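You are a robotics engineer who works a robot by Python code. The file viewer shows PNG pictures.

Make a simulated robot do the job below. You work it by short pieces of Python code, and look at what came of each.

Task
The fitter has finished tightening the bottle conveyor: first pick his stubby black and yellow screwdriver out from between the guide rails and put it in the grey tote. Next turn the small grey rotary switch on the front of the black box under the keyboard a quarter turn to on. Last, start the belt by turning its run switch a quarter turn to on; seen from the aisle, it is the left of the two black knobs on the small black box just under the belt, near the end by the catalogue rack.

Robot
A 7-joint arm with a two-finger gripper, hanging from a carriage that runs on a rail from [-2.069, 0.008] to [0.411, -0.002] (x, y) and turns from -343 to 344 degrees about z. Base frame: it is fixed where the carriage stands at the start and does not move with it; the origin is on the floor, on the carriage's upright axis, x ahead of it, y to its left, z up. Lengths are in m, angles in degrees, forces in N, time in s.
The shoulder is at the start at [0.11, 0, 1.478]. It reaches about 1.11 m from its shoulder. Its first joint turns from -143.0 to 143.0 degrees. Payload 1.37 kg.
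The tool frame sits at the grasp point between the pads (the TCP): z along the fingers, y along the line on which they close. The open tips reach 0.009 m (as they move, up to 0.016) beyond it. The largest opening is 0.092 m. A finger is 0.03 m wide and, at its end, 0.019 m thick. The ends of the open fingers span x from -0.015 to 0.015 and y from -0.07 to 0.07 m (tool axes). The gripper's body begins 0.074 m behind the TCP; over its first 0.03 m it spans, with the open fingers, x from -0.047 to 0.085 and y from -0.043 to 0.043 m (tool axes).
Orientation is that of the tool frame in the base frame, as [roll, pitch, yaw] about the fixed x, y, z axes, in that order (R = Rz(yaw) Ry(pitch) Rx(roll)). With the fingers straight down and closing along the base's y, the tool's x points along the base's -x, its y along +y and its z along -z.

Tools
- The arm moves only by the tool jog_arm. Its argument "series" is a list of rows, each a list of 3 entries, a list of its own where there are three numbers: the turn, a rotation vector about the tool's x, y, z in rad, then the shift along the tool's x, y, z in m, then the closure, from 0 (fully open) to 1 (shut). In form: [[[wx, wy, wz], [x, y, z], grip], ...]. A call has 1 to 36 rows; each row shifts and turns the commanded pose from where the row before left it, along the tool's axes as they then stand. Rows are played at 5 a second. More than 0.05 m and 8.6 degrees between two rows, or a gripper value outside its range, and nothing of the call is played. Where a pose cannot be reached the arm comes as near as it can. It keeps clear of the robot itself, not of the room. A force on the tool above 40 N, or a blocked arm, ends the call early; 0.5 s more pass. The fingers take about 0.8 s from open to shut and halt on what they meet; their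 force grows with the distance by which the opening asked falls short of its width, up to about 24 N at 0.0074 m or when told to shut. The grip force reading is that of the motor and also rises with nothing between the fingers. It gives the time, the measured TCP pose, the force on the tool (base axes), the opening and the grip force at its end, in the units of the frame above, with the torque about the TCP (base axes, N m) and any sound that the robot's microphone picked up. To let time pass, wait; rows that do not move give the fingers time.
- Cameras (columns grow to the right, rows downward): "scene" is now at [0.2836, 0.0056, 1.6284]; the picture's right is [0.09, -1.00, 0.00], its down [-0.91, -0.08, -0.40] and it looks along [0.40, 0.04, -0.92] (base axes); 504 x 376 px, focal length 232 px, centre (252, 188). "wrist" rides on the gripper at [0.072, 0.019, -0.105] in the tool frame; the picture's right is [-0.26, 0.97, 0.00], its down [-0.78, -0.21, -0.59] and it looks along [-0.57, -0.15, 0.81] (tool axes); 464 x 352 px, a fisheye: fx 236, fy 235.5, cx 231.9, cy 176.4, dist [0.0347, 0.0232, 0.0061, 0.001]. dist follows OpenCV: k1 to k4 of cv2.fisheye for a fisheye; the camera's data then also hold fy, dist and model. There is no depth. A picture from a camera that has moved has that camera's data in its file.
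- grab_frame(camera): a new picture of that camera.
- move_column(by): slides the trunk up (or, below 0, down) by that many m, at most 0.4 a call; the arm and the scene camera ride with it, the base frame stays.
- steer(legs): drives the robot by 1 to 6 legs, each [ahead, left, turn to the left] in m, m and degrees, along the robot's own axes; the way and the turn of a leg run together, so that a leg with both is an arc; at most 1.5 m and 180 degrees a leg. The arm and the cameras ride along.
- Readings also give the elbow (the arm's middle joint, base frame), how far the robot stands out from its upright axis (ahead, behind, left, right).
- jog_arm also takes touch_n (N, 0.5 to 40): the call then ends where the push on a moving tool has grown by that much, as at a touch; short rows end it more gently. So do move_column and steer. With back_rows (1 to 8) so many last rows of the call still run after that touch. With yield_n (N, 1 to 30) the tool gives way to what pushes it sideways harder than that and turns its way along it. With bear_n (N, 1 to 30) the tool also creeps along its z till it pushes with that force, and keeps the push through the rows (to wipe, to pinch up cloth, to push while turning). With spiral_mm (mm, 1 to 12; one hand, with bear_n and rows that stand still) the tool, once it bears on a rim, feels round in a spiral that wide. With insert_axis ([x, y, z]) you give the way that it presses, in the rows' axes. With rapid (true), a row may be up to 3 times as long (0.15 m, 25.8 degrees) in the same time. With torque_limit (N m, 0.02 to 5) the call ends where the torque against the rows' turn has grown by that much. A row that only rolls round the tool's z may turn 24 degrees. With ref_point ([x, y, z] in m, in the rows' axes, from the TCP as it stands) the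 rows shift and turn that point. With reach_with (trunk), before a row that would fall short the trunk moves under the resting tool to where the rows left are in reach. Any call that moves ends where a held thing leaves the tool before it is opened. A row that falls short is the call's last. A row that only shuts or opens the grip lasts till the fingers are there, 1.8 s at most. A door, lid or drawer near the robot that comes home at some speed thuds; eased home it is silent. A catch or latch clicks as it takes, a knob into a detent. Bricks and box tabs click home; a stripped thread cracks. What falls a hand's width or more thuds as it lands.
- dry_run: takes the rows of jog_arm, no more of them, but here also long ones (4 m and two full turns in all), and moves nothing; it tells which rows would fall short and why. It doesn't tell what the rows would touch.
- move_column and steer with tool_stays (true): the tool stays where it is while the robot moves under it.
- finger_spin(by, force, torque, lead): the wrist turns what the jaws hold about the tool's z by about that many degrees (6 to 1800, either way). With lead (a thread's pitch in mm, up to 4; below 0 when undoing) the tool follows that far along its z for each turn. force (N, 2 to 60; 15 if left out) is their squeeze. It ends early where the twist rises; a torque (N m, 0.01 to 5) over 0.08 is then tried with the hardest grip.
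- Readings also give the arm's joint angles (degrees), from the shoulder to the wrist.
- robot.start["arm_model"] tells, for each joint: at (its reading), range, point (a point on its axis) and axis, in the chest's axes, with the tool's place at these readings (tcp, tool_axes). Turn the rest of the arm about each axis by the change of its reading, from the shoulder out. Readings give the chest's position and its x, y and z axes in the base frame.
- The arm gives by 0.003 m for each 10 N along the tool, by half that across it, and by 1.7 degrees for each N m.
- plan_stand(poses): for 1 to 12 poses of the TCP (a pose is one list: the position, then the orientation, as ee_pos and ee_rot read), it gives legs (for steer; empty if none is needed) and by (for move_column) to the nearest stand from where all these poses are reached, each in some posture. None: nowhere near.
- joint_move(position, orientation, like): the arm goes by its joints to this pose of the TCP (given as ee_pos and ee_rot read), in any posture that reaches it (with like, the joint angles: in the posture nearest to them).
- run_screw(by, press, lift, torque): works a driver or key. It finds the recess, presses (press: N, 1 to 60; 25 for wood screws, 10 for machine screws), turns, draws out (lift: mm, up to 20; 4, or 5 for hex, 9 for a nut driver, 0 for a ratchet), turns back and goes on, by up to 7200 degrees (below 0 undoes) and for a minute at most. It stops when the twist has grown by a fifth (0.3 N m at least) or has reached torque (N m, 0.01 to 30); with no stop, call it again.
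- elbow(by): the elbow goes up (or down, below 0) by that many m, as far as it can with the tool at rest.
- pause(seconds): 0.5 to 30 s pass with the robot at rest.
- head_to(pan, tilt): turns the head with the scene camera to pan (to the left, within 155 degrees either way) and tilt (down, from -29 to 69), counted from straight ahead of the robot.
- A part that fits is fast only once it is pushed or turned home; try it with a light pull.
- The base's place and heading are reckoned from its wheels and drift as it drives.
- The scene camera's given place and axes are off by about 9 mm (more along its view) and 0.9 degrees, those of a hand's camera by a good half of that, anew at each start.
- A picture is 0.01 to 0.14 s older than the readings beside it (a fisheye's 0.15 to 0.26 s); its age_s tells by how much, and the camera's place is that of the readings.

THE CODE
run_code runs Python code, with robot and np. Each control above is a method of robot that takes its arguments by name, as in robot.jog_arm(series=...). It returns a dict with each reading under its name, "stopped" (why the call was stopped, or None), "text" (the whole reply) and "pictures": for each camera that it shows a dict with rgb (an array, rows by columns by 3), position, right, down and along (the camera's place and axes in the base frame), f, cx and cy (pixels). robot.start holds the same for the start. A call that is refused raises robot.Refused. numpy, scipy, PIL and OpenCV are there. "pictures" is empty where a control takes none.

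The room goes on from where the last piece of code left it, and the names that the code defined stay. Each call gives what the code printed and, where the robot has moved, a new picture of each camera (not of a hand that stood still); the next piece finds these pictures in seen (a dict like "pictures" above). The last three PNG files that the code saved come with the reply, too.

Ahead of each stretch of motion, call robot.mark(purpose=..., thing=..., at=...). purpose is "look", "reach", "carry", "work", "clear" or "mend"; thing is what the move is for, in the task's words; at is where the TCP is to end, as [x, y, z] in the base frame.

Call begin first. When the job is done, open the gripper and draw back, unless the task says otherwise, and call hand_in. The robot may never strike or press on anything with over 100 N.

Request:
begin()

```text
The code runs in /workdir/runs/start0.
clock: 0.0
ee_pos: [0.7208, -0.3413, 1.2633]
ee_rot: [180.0, -0.1, -179.9]
force: [-0.7, -0.4, 1.0]
ft_torque: [-0.03, 0.0, -0.02]
gripper_width: 0.0919
finger_force: 0.1
joint angles: [16.3, 37.4, 8.1, 1.7, -6.9, -39.3, -34.6]
elbow: [0.5365, -0.2141, 1.4829]
trunk travel left (down, up): [-0.31, 0.271]
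robot x, y, heading: [-0.0026, -0.0008, -0.1]
stands out: [0.79, 0.14, 0.1, 0.413]
chest position: [0.0002, 0.0002, 1.3931]
chest axes: [[1.0, 0.0, 0.0], [0.0, 1.0, 0.0], [0.0, 0.0, 1.0]]
head pan, tilt: [5.1, 66.6]
at 0 s; pictures: scene, wrist
```

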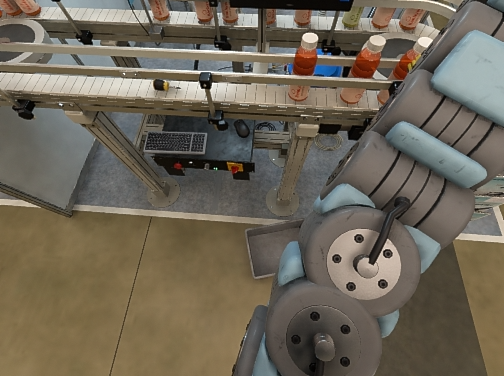

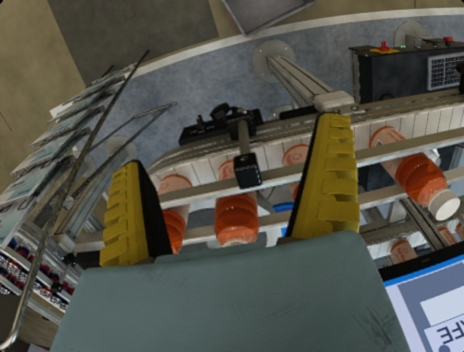

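```python
import numpy as np, cv2, json
from PIL import Image
s=robot.start
for k,v in s.items():
    if k not in('pictures',): print(k, v)
for c,p in s['pictures'].items():
    print(c,{k:v for k,v in p.items() if k!='rgb'})
def up(p,name,sc=3,box=None):
    a=p['rgb'] if isinstance(p,dict) else p
    if box: a=a[box[1]:box[3],box[0]:box[2]]
    Image.fromarray(a).resize((int(a.shape[1]*sc),int(a.shape[0]*sc)),Image.LANCZOS).save(name)
up(s['pictures']['scene'],'a.png');up(s['pictures']['wrist'],'b.png')
```

```text
stopped None
text clock: 0.0
ee_pos: [0.7208, -0.3413, 1.2633]
ee_rot: [180.0, -0.1, -179.9]
force: [-0.7, -0.4, 1.0]
ft_torque: [-0.03, 0.0, -0.02]
gripper_width: 0.0919
finger_force: 0.1
joint angles: [16.3, 37.4, 8.1, 1.7, -6.9, -39.3, -34.6]
elbow: [0.5365, -0.2141, 1.4829]
trunk travel left (down, up): [-0.31, 0.271]
robot x, y, heading: [-0.0026, -0.0008, -0.1]
stands out: [0.79, 0.14, 0.1, 0.413]
chest position: [0.0002, 0.0002, 1.3931]
chest axes: [[1.0, 0.0, 0.0], [0.0, 1.0, 0.0], [0.0, 0.0, 1.0]]
head pan, tilt: [5.1, 66.6]
clock 0.0
ee_pos [0.7208, -0.3413, 1.2633]
ee_rot [180.0, -0.1, -179.9]
force [-0.7, -0.4, 1.0]
ft_torque [-0.03, 0.0, -0.02]
gripper_width 0.0919
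finger_force 0.1
joint angles [16.3, 37.4, 8.1, 1.7, -6.9, -39.3, -34.6]
elbow [0.5365, -0.2141, 1.4829]
trunk travel left (down, up) [-0.31, 0.271]
robot x, y, heading [-0.0026, -0.0008, -0.1]
stands out [0.79, 0.14, 0.1, 0.413]
chest position [0.0002, 0.0002, 1.3931]
chest axes [[1.0, 0.0, 0.0], [0.0, 1.0, 0.0], [0.0, 0.0, 1.0]]
head pan, tilt [5.1, 66.6]
arm_model {'at': [16.34, 37.43, 8.11, 1.65, -6.91, -39.31, -34.65], 'range': [[-141.0, 141.0], [-24.0, 37.0], [-36.0, 36.0], [-17.0, 37.0], [-164.0, 164.0], [-39.0, 39.0], [-172.0, 172.0]], 'point': [[0.11, 0.0, 0.085], [0.2129, -0.0302, -0.0719], [0.3307, -0.0747, -0.0204], [0.5372, -0.2145, 0.0897], [0.5867, -0.2487, 0.1217], [0.7215, -0.3419, 0.084], [0.7215, -0.3419, 0.024]], 'axis': [[0.0, 0.0, -1.0], [-0.8439, -2.8789, 0.0], [0.7284, -0.2135, -1.8504], [-2.072, -3.3951, -0.4239], [0.7269, -0.5021, 0.4686], [-1.7055, -2.4681, 0.0009], [0.0, -0.0003, -1.0]], 'slides': [False, False, False, False, False, False, False], 'tcp': [0.7215, -0.3419, -0.129], 'tool_axes': [[-1.0, -0.0001, 0.0], [-0.0001, 1.0, -0.0003], [0.0, -0.0003, -1.0]]}
scene {'position': array([0.2836, 0.0056, 1.6284]), 'right': array([ 0.0882, -0.9961,  0.    ]), 'down': array([-0.9138, -0.0809, -0.3979]), 'along': array([ 0.3964,  0.0351, -0.9174]), 'f': 231.7, 'cx': 252.0, 'cy': 188.0, 'age_s': 0.049}
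wrist {'position': array([ 0.6488, -0.3222,  1.3696]), 'right': array([ 0.2625,  0.9649, -0.0013]), 'down': array([ 0.78  , -0.2115,  0.5888]), 'along': array([ 0.568 , -0.1556, -0.8083]), 'f': 236.0, 'cx': 231.9, 'cy': 176.4, 'fy': 235.5, 'dist': array([0.0347, 0.0232, 0.0061, 0.001 ]), 'model': 'fisheye', 'age_s': 0.205}
at 0 s; pictures: a.png, b.png
```

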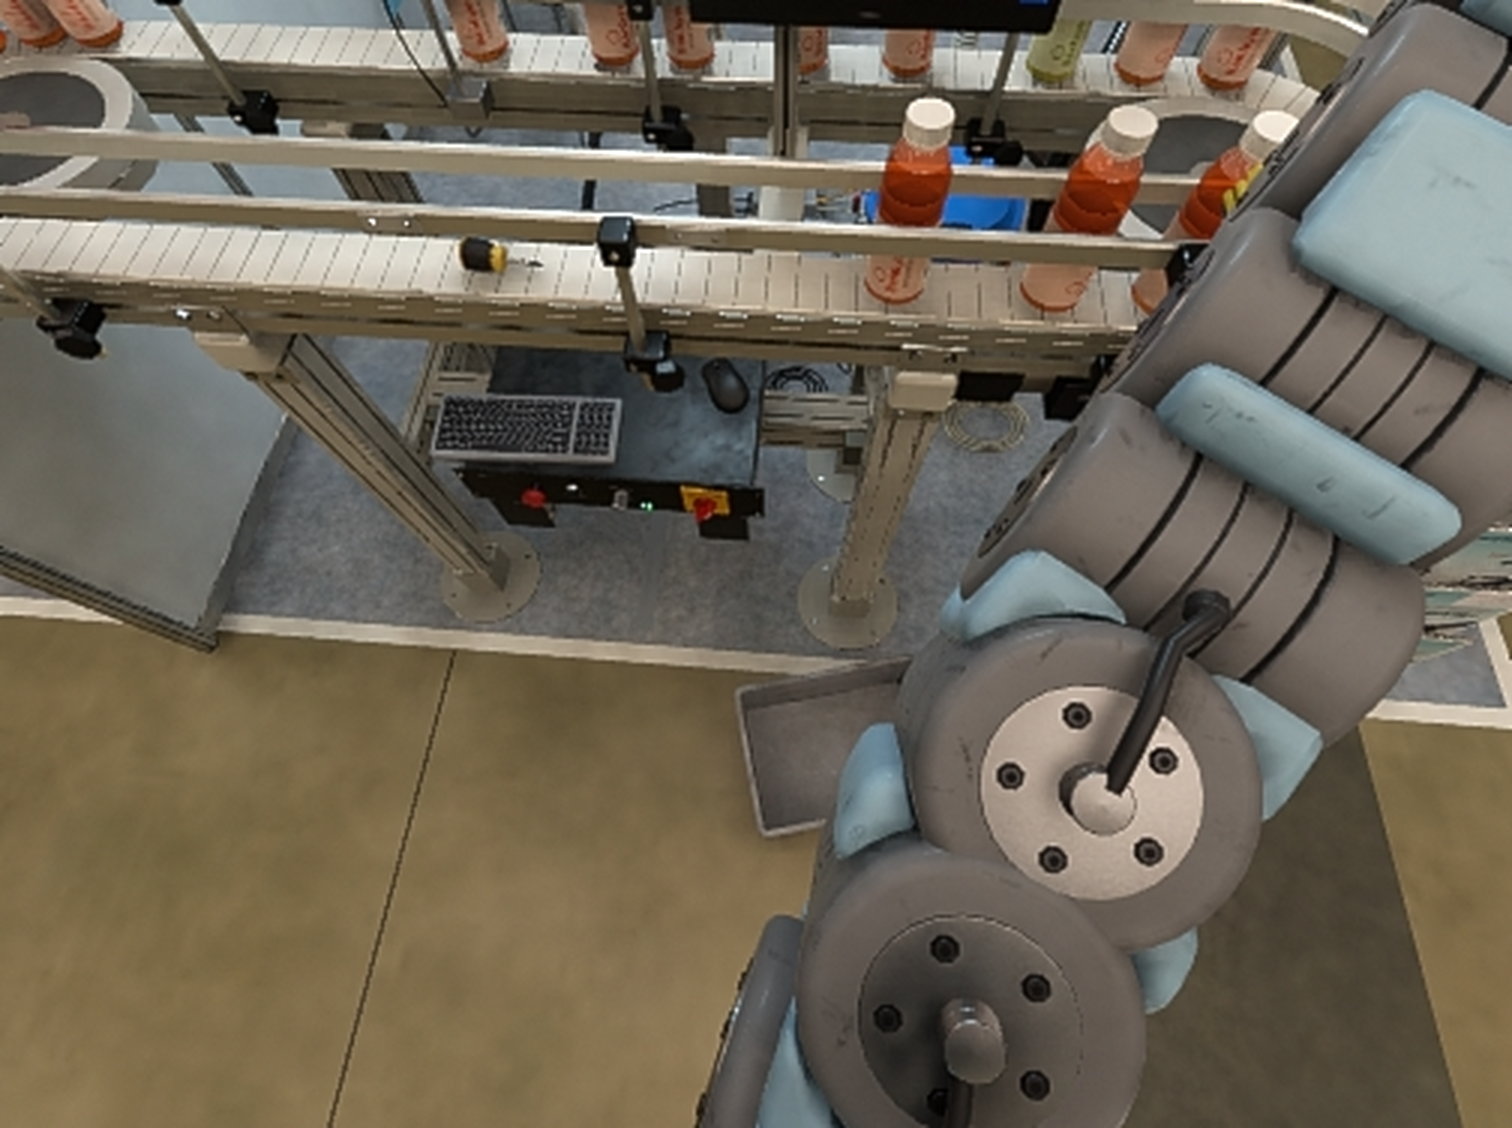

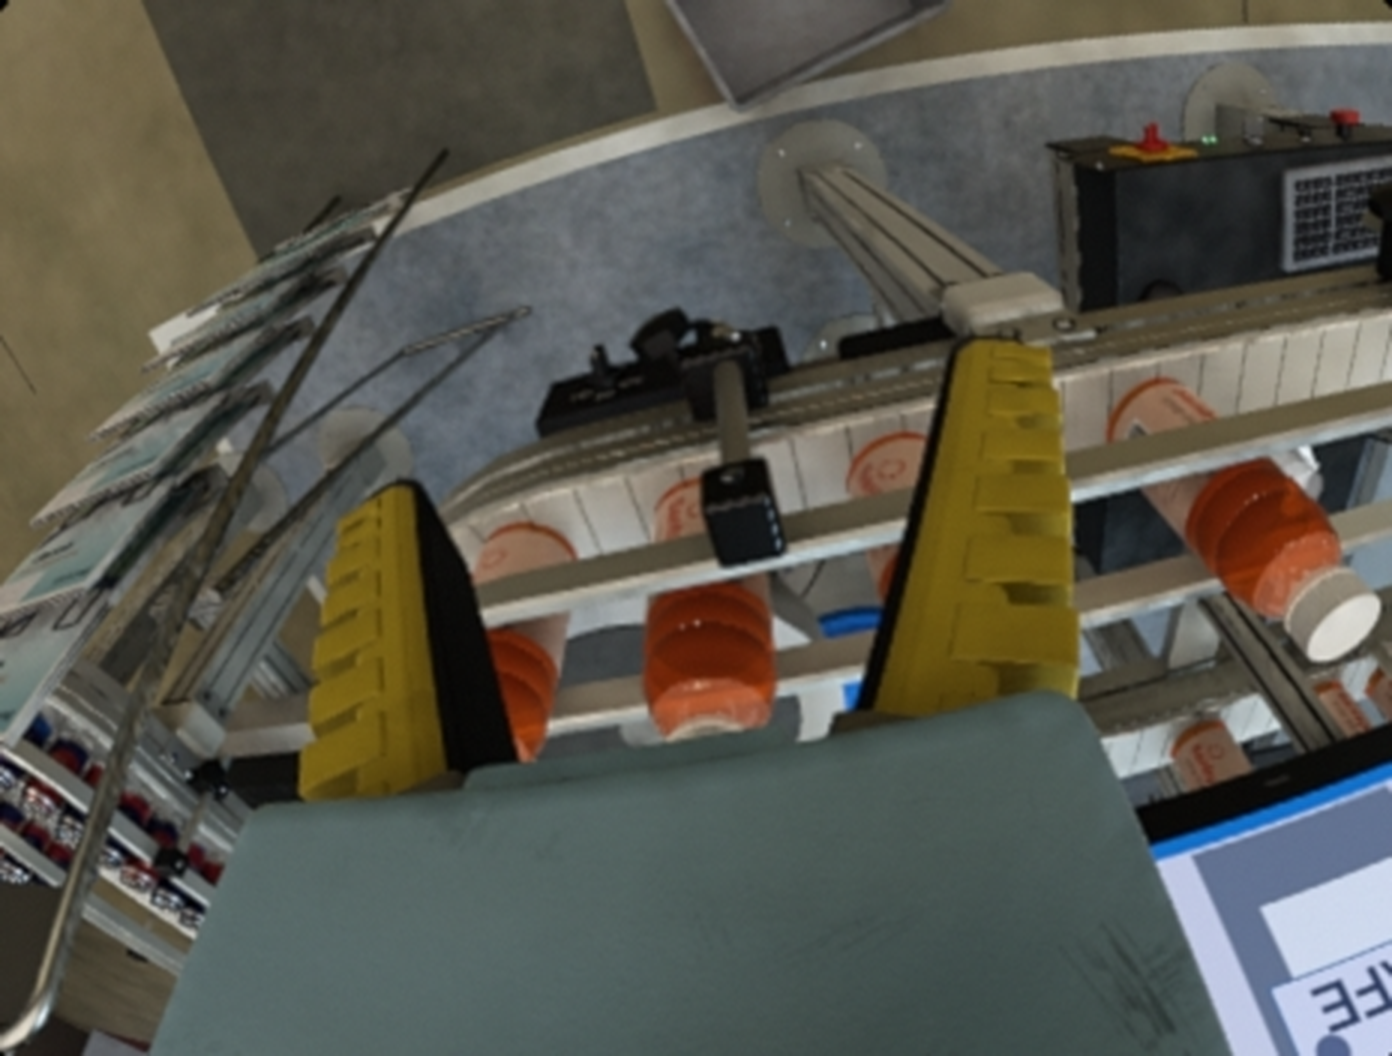

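```python
from scipy.spatial.transform import Rotation as Rot
np.set_printoptions(precision=4,suppress=True)
def ray(p,u,v):
    if p.get('model')=='fisheye':
        K=np.array([[p['f'],0,p['cx']],[0,p['fy'],p['cy']],[0,0,1.]])
        x=(u-p['cx'])/p['f'];y=(v-p['cy'])/p['fy'];td=np.hypot(x,y);t=td;k=p['dist']
        for _ in range(30):
            t=t-(t*(1+k[0]*t**2+k[1]*t**4+k[2]*t**6+k[3]*t**8)-td)/(1+3*k[0]*t**2+5*k[1]*t**4+7*k[2]*t**6+9*k[3]*t**8)
        d=np.array([np.sin(t)*x/max(td,1e-9),np.sin(t)*y/max(td,1e-9),np.cos(t)])
    else:
        d=np.array([(u-p['cx'])/p['f'],(v-p['cy'])/p['f'],1.])
    w=d[0]*np.array(p['right'])+d[1]*np.array(p['down'])+d[2]*np.array(p['along'])
    return np.array(p['position'],float),w/np.linalg.norm(w)
def proj(p,X):
    d=np.array(X,float)-p['position'];c=np.array([d@p['right'],d@p['down'],d@p['along']])
    if p.get('model')=='fisheye':
        r=np.hypot(c[0],c[1]);t=np.arctan2(r,c[2]);k=p['dist']
        td=t*(1+k[0]*t**2+k[1]*t**4+k[2]*t**6+k[3]*t**8)
        return np.array([p['cx']+p['f']*td*c[0]/max(r,1e-9),p['cy']+p['fy']*td*c[1]/max(r,1e-9)])
    return np.array([p['cx']+p['f']*c[0]/c[2],p['cy']+p['f']*c[1]/c[2]])
def tri(*obs):
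    A=np.zeros((3,3));b=np.zeros(3);rs=[ray(*o) for o in obs]
    for o,d in rs:
        M=np.eye(3)-np.outer(d,d);A+=M;b+=M@o
    X=np.linalg.solve(A,b)
    return X,[round(float(np.linalg.norm(np.cross(X-o,d))),4) for o,d in rs]
def onplane(p,u,v,val,ax=2):
    o,d=ray(p,u,v);return o+d*(val-o[ax])/d[ax]
S0=s['pictures']['scene'];W0=s['pictures']['wrist']
def T(a,b): return tri((S0,a[0]/3,a[1]/3),(W0,b[0]/3,b[1]/3))
print('cap',T((929,113),(1345,625)))
print('red sw',T((705,510),(1152,135)))
print('estop',T((533,497),(1346,117)))
print('green',T((647,506),(1209,140)))
print('foot',T((848,603),(822,183)))
print('kbd fr right',T((614,460),(1284,170)))
print('block',T((1187,262),(750,525)))
print('bottle base',T((893,302),(1150,382)))
print('legcap',T((922,390),(1005,292)))
print('floor', onplane(S0,848/3,603/3,0),onplane(W0,822/3,183/3,0))
for z in (0,0.1,0.2,0.3):
  print(z,'tote',onplane(S0,737/3,690/3,z),onplane(S0,764/3,836/3,z),onplane(W0,738/3,107/3,z),onplane(W0,948/3,3/3,z))
up(S0,'a.png',8,(130,50,290,200))
up(W0,'b.png',8,(160,80,320,200))
```

```text
cap (array([ 0.8959, -0.0928,  1.2148]), [0.0121, 0.0121])
red sw (array([0.7841, 0.1294, 0.6624]), [0.0018, 0.0018])
estop (array([0.7842, 0.4038, 0.6599]), [0.0019, 0.0019])
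green (array([0.8033, 0.2298, 0.6248]), [0.0011, 0.0011])
foot (array([ 0.8797, -0.1589,  0.0705]), [0.0056, 0.0056])
kbd fr right (array([0.8289, 0.2707, 0.7104]), [0.0055, 0.0055])
block (array([ 0.8074, -0.3396,  1.1602]), [0.0075, 0.0075])
bottle base (array([ 0.8634, -0.0982,  1.0301]), [0.0086, 0.0086])
legcap (array([ 0.8289, -0.1528,  0.9295]), [0.0063, 0.0063])
floor [ 0.9019 -0.1699  0.    ] [ 0.8969 -0.1462  0.    ]
0 tote [0.6594 0.084  0.    ] [ 0.344  -0.0066  0.    ] [ 0.7219 -0.2649  0.    ] [0.6098 0.1514 0.    ]
0.1 tote [0.6363 0.0792 0.1   ] [ 0.3403 -0.0058  0.1   ] [ 0.7165 -0.2691  0.1   ] [0.6126 0.1168 0.1   ]
0.2 tote [0.6132 0.0744 0.2   ] [ 0.3366 -0.0051  0.2   ] [ 0.7112 -0.2733  0.2   ] [0.6155 0.0822 0.2   ]
0.3 tote [0.5901 0.0696 0.3   ] [ 0.3329 -0.0043  0.3   ] [ 0.7059 -0.2775  0.3   ] [0.6183 0.0476 0.3   ]
at 0 s; pictures: a.png, b.png
```

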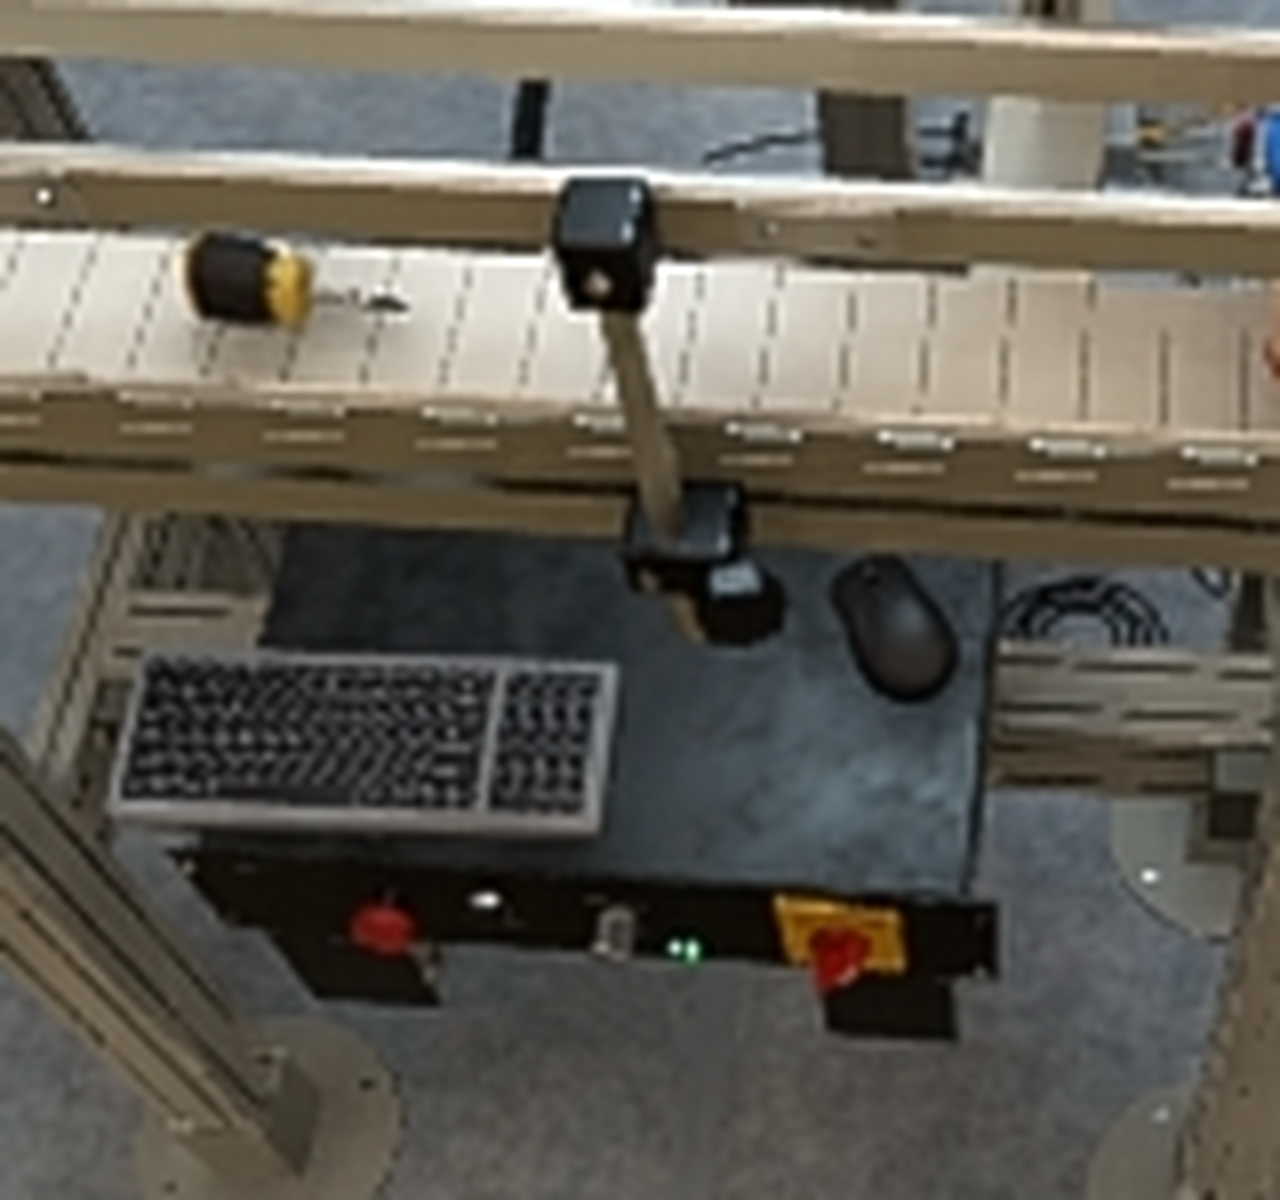

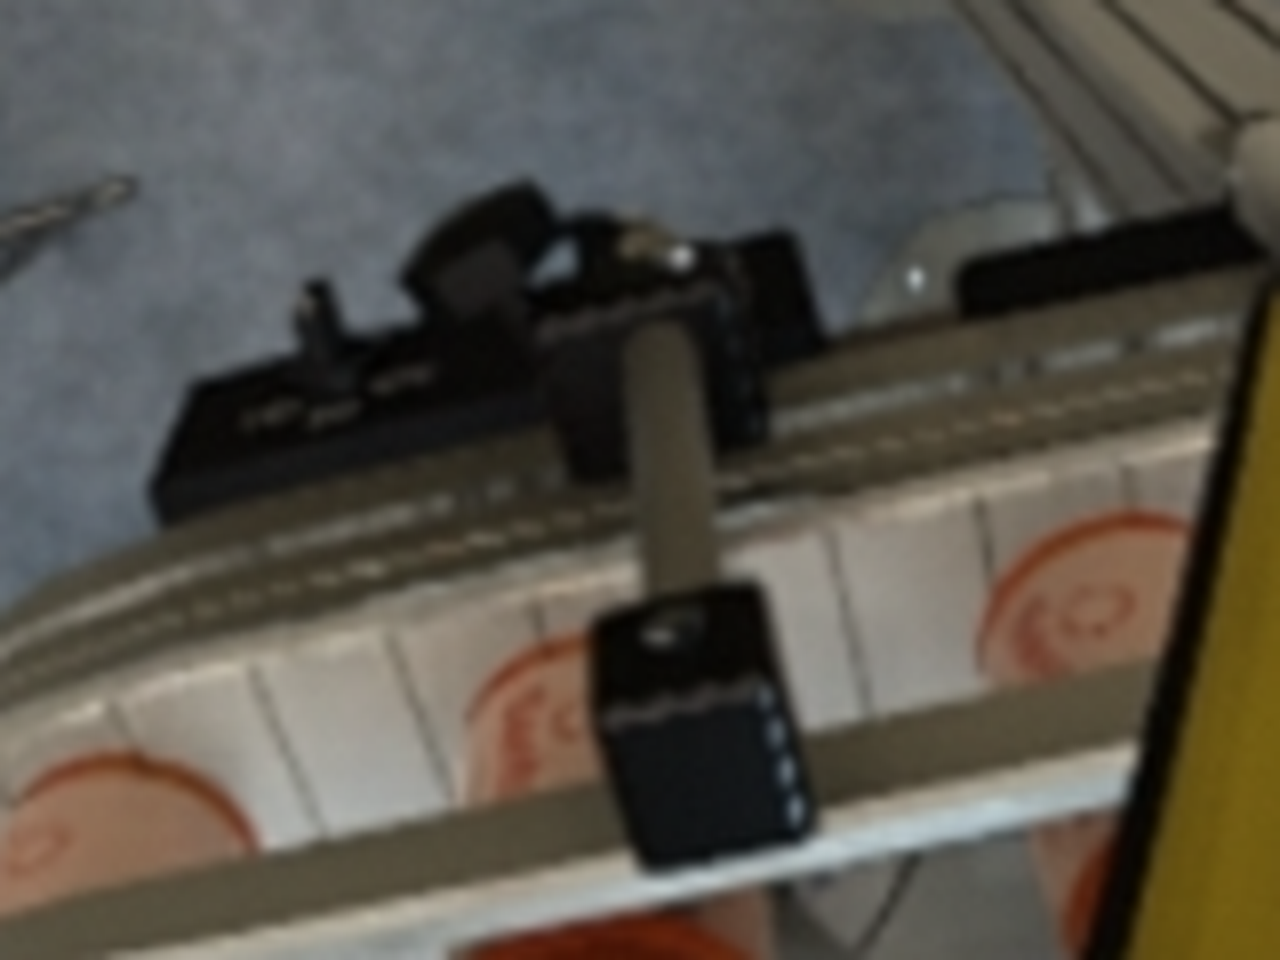

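```python
robot.mark(purpose="look",thing="stubby black and yellow screwdriver",at=s['ee_pos'])
r=robot.head_to(pan=25,tilt=38)
print(r['text'])
S1=robot.grab_frame(camera='scene')['pictures']['scene']
print({k:v for k,v in S1.items() if k!='rgb'})
up(S1,'a.png',3)
```

```text
clock: 1.3
ee_pos: [0.7208, -0.3414, 1.2632]
ee_rot: [180.0, -0.1, -179.9]
force: [0.0, 0.6, -0.1]
ft_torque: [0.0, 0.0, 0.0]
gripper_width: 0.0917
finger_force: 0.1
joint angles: [16.3, 37.4, 8.1, 1.7, -6.9, -39.3, -34.7]
elbow: [0.5365, -0.2141, 1.4829]
trunk travel left (down, up): [-0.31, 0.271]
robot x, y, heading: [-0.0026, -0.0008, -0.1]
stands out: [0.79, 0.14, 0.124, 0.413]
chest position: [0.0002, 0.0002, 1.3931]
chest axes: [[1.0, 0.0, 0.0], [0.0, 1.0, 0.0], [0.0, 0.0, 1.0]]
head pan, tilt: [24.9, 38.1]
{'position': array([0.3074, 0.0405, 1.669 ]), 'right': array([ 0.4205, -0.9073,  0.    ]), 'down': array([-0.5603, -0.2597, -0.7865]), 'along': array([ 0.7136,  0.3307, -0.6176]), 'f': 231.7, 'cx': 252.0, 'cy': 188.0, 'age_s': 0.045}
at 1 s; pictures: scene, wrist, a.png
```

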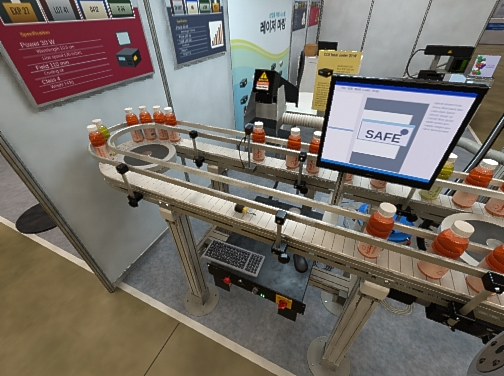

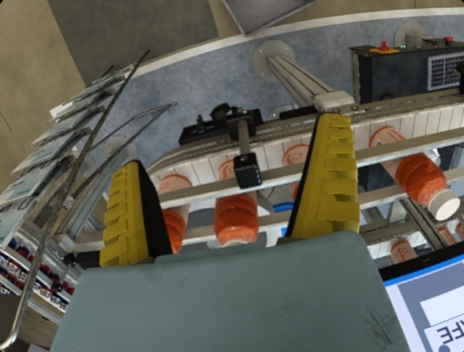

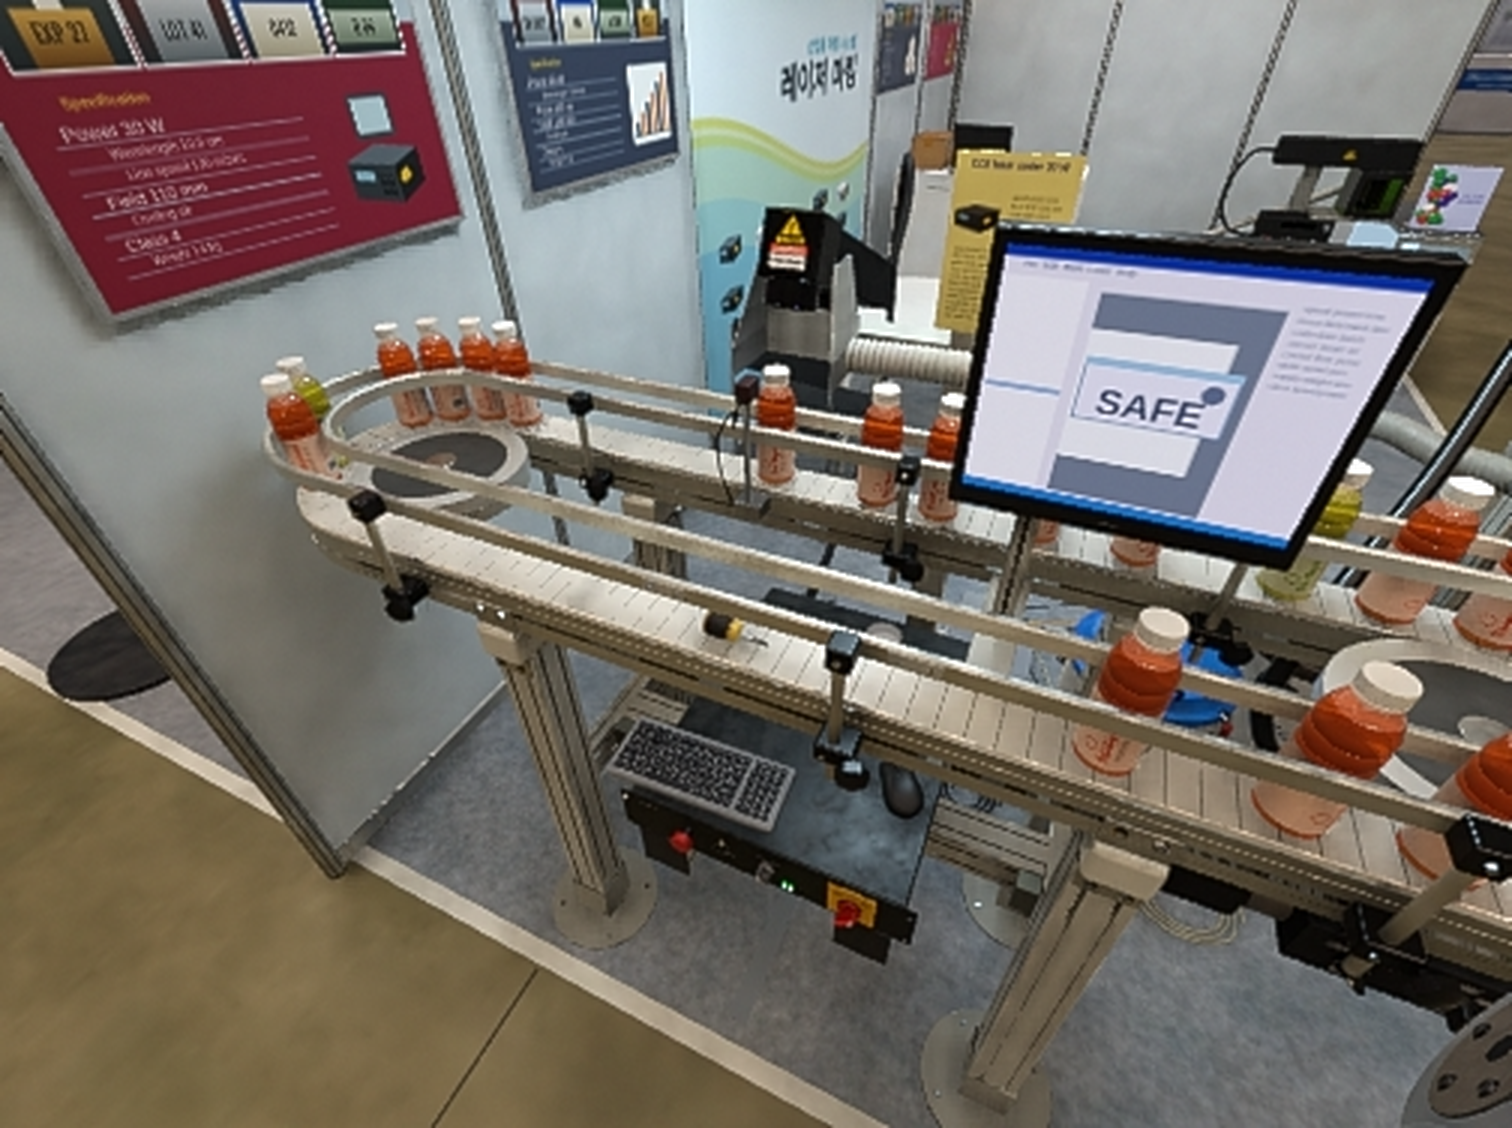

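```python
def avg(cam,n=6):
    ps=[robot.grab_frame(camera=cam)['pictures'][cam] for _ in range(n)]
    p=dict(ps[-1]);p['rgb']=np.mean([q['rgb'].astype(float) for q in ps],0).round().astype(np.uint8);return p
S1=avg('scene');W1=avg('wrist')
def linexz(a,b):
    o1,d1=ray(*a);o2,d2=ray(*b)
    t=np.linalg.solve(np.array([[d1[0],-d2[0]],[d1[2],-d2[2]]]),np.array([o2[0]-o1[0],o2[2]-o1[2]]))
    return o1+t[0]*d1,o2+t[1]*d2
for z in (1.0,1.02,1.04,1.06): print(z,onplane(S0,482/3,256/3,z),onplane(S1,722/3,627/3,z),onplane(S0,542/3,264/3,z))
up(S0,'a.png',8,(270,20,430,150))
up(W1,'b.png',8,(304,80,464,240))
up(S1,'c.png',8,(190,170,350,330))
```

```text
1.0 [0.9336 0.3987 1.    ] [0.9311 0.3819 1.    ] [0.9271 0.323  1.    ]
1.02 [0.9129 0.3862 1.02  ] [0.9125 0.3717 1.02  ] [0.9067 0.3129 1.02  ]
1.04 [0.8922 0.3737 1.04  ] [0.8938 0.3615 1.04  ] [0.8862 0.3028 1.04  ]
1.06 [0.8715 0.3612 1.06  ] [0.8752 0.3513 1.06  ] [0.8657 0.2927 1.06  ]
at 1 s; pictures: a.png, b.png, c.png
```

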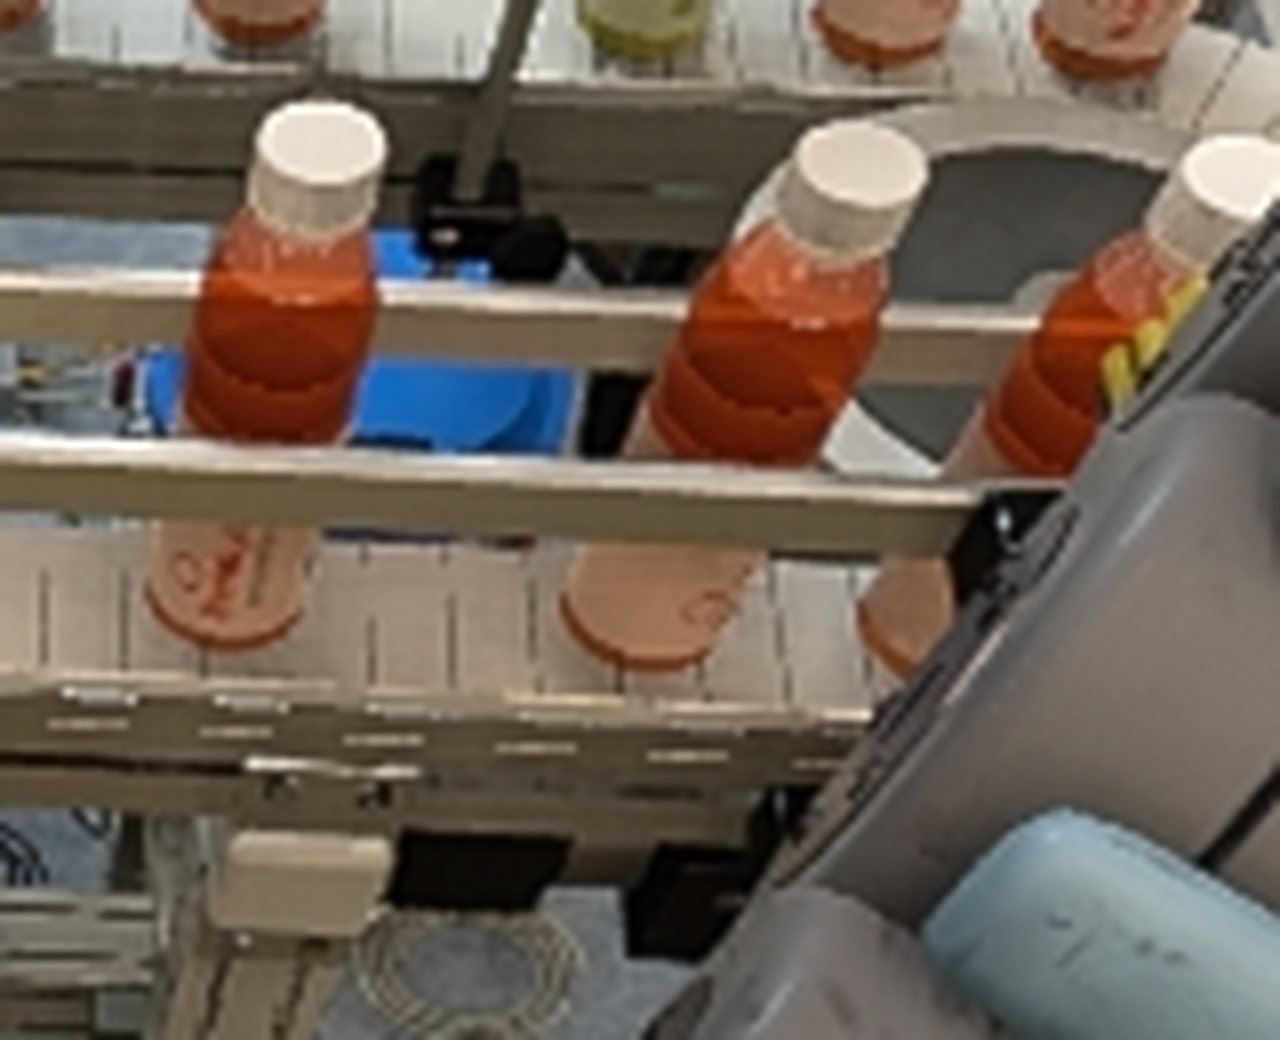

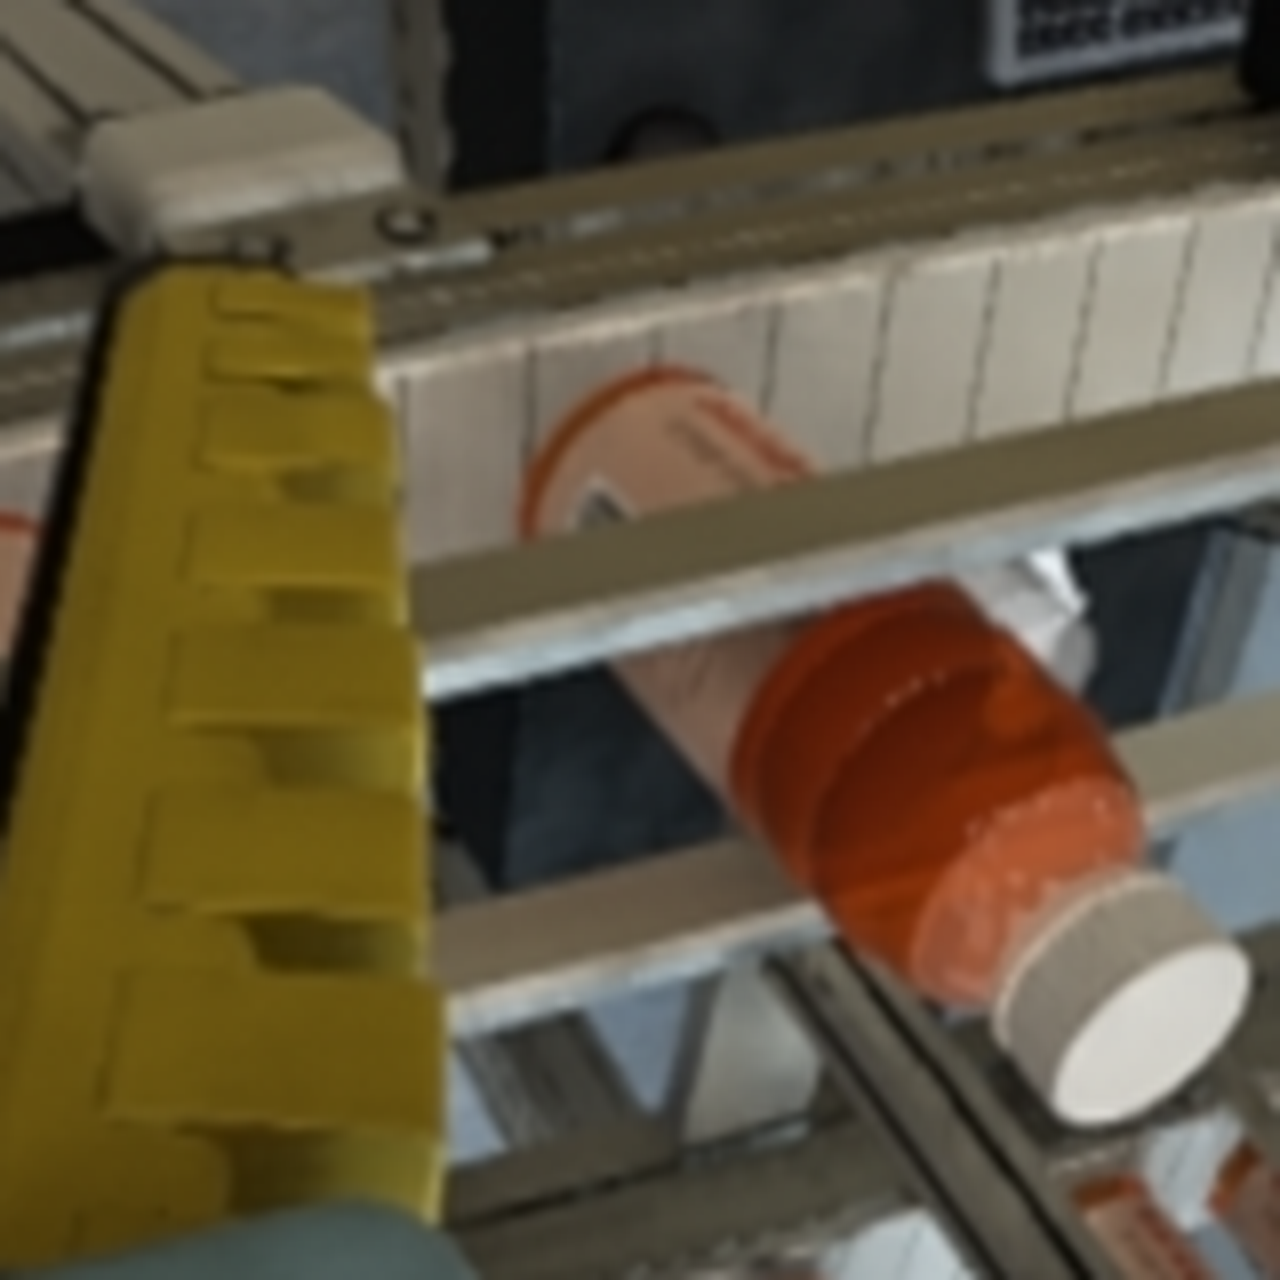

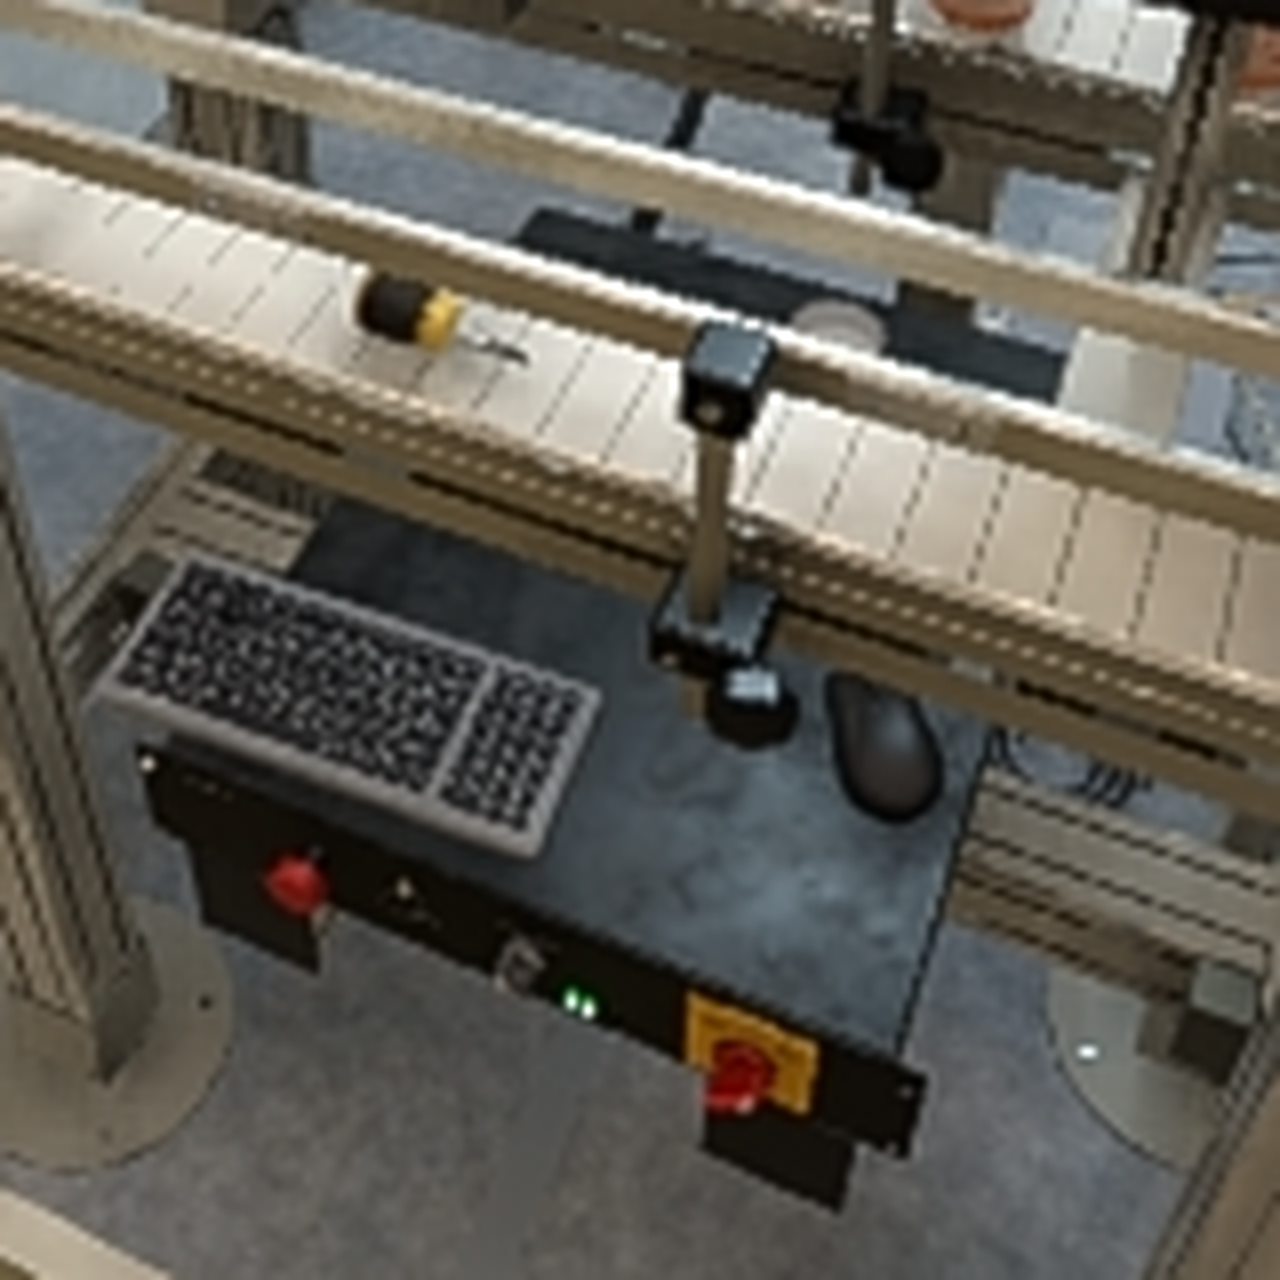

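```python
from PIL import ImageDraw
def zoom(p,name,box,sc=8,gam=1.0,marks=(),step=10):
    a=p['rgb'][box[1]:box[3],box[0]:box[2]].astype(float)/255
    a=(a**gam*255).astype(np.uint8)
    im=Image.fromarray(a).resize((a.shape[1]*sc,a.shape[0]*sc),Image.BICUBIC);d=ImageDraw.Draw(im)
    for u in range((box[0]//step+1)*step,box[2],step):
        x=(u-box[0])*sc;d.line([(x,0),(x,8)],fill=(0,255,255));d.text((x+2,8),str(u),fill=(0,255,255))
    for v in range((box[1]//step+1)*step,box[3],step):
        y=(v-box[1])*sc;d.line([(0,y),(8,y)],fill=(0,255,255));d.text((10,y-4),str(v),fill=(0,255,255))
    for m in marks:
        x=(m[0]-box[0])*sc;y=(m[1]-box[1])*sc;d.ellipse([x-2,y-2,x+2,y+2],outline=(255,0,255))
    im.save(name)
def Rof(e): return Rot.from_euler('xyz',e,degrees=True).as_matrix()
R0=Rof(s['ee_rot']);P0=np.array(s['ee_pos'])
WT=dict(W0);WT['position']=R0.T@(W0['position']-P0)
for k in('right','down','along'):WT[k]=R0.T@W0[k]
print(WT['position'])
for uv in [(250,808),(470,770),(1070,693),(830,735)]:print('body',onplane(WT,uv[0]/3,uv[1]/3,-0.074))
for uv in [(410,483),(340,520),(300,795),(450,775),(965,340),(1050,348),(1078,690),(875,710)]:print('finger',onplane(WT,uv[0]/3,uv[1]/3,0.015,0))
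zoom(W1,'a.png',(240,0,464,130),6,0.7)
zoom(S0,'b.png',(130,100,400,290),5,0.7)
zoom(S1,'c.png',(300,180,504,376),6,0.7)
```

```text
[ 0.0722  0.0192 -0.1062]
body [ 0.0273 -0.0403 -0.074 ]
body [ 0.0307 -0.0114 -0.074 ]
body [ 0.0268  0.0366 -0.074 ]
body [ 0.0284  0.0176 -0.074 ]
finger [ 0.015  -0.0589  0.0139]
finger [ 0.015  -0.0741  0.0062]
finger [ 0.015  -0.0483 -0.0634]
finger [ 0.015  -0.0255 -0.0622]
finger [0.015  0.0565 0.0168]
finger [0.015  0.0696 0.0064]
finger [ 0.015   0.042  -0.0655]
finger [ 0.015   0.022  -0.0622]
at 1 s; pictures: a.png, b.png, c.png
```

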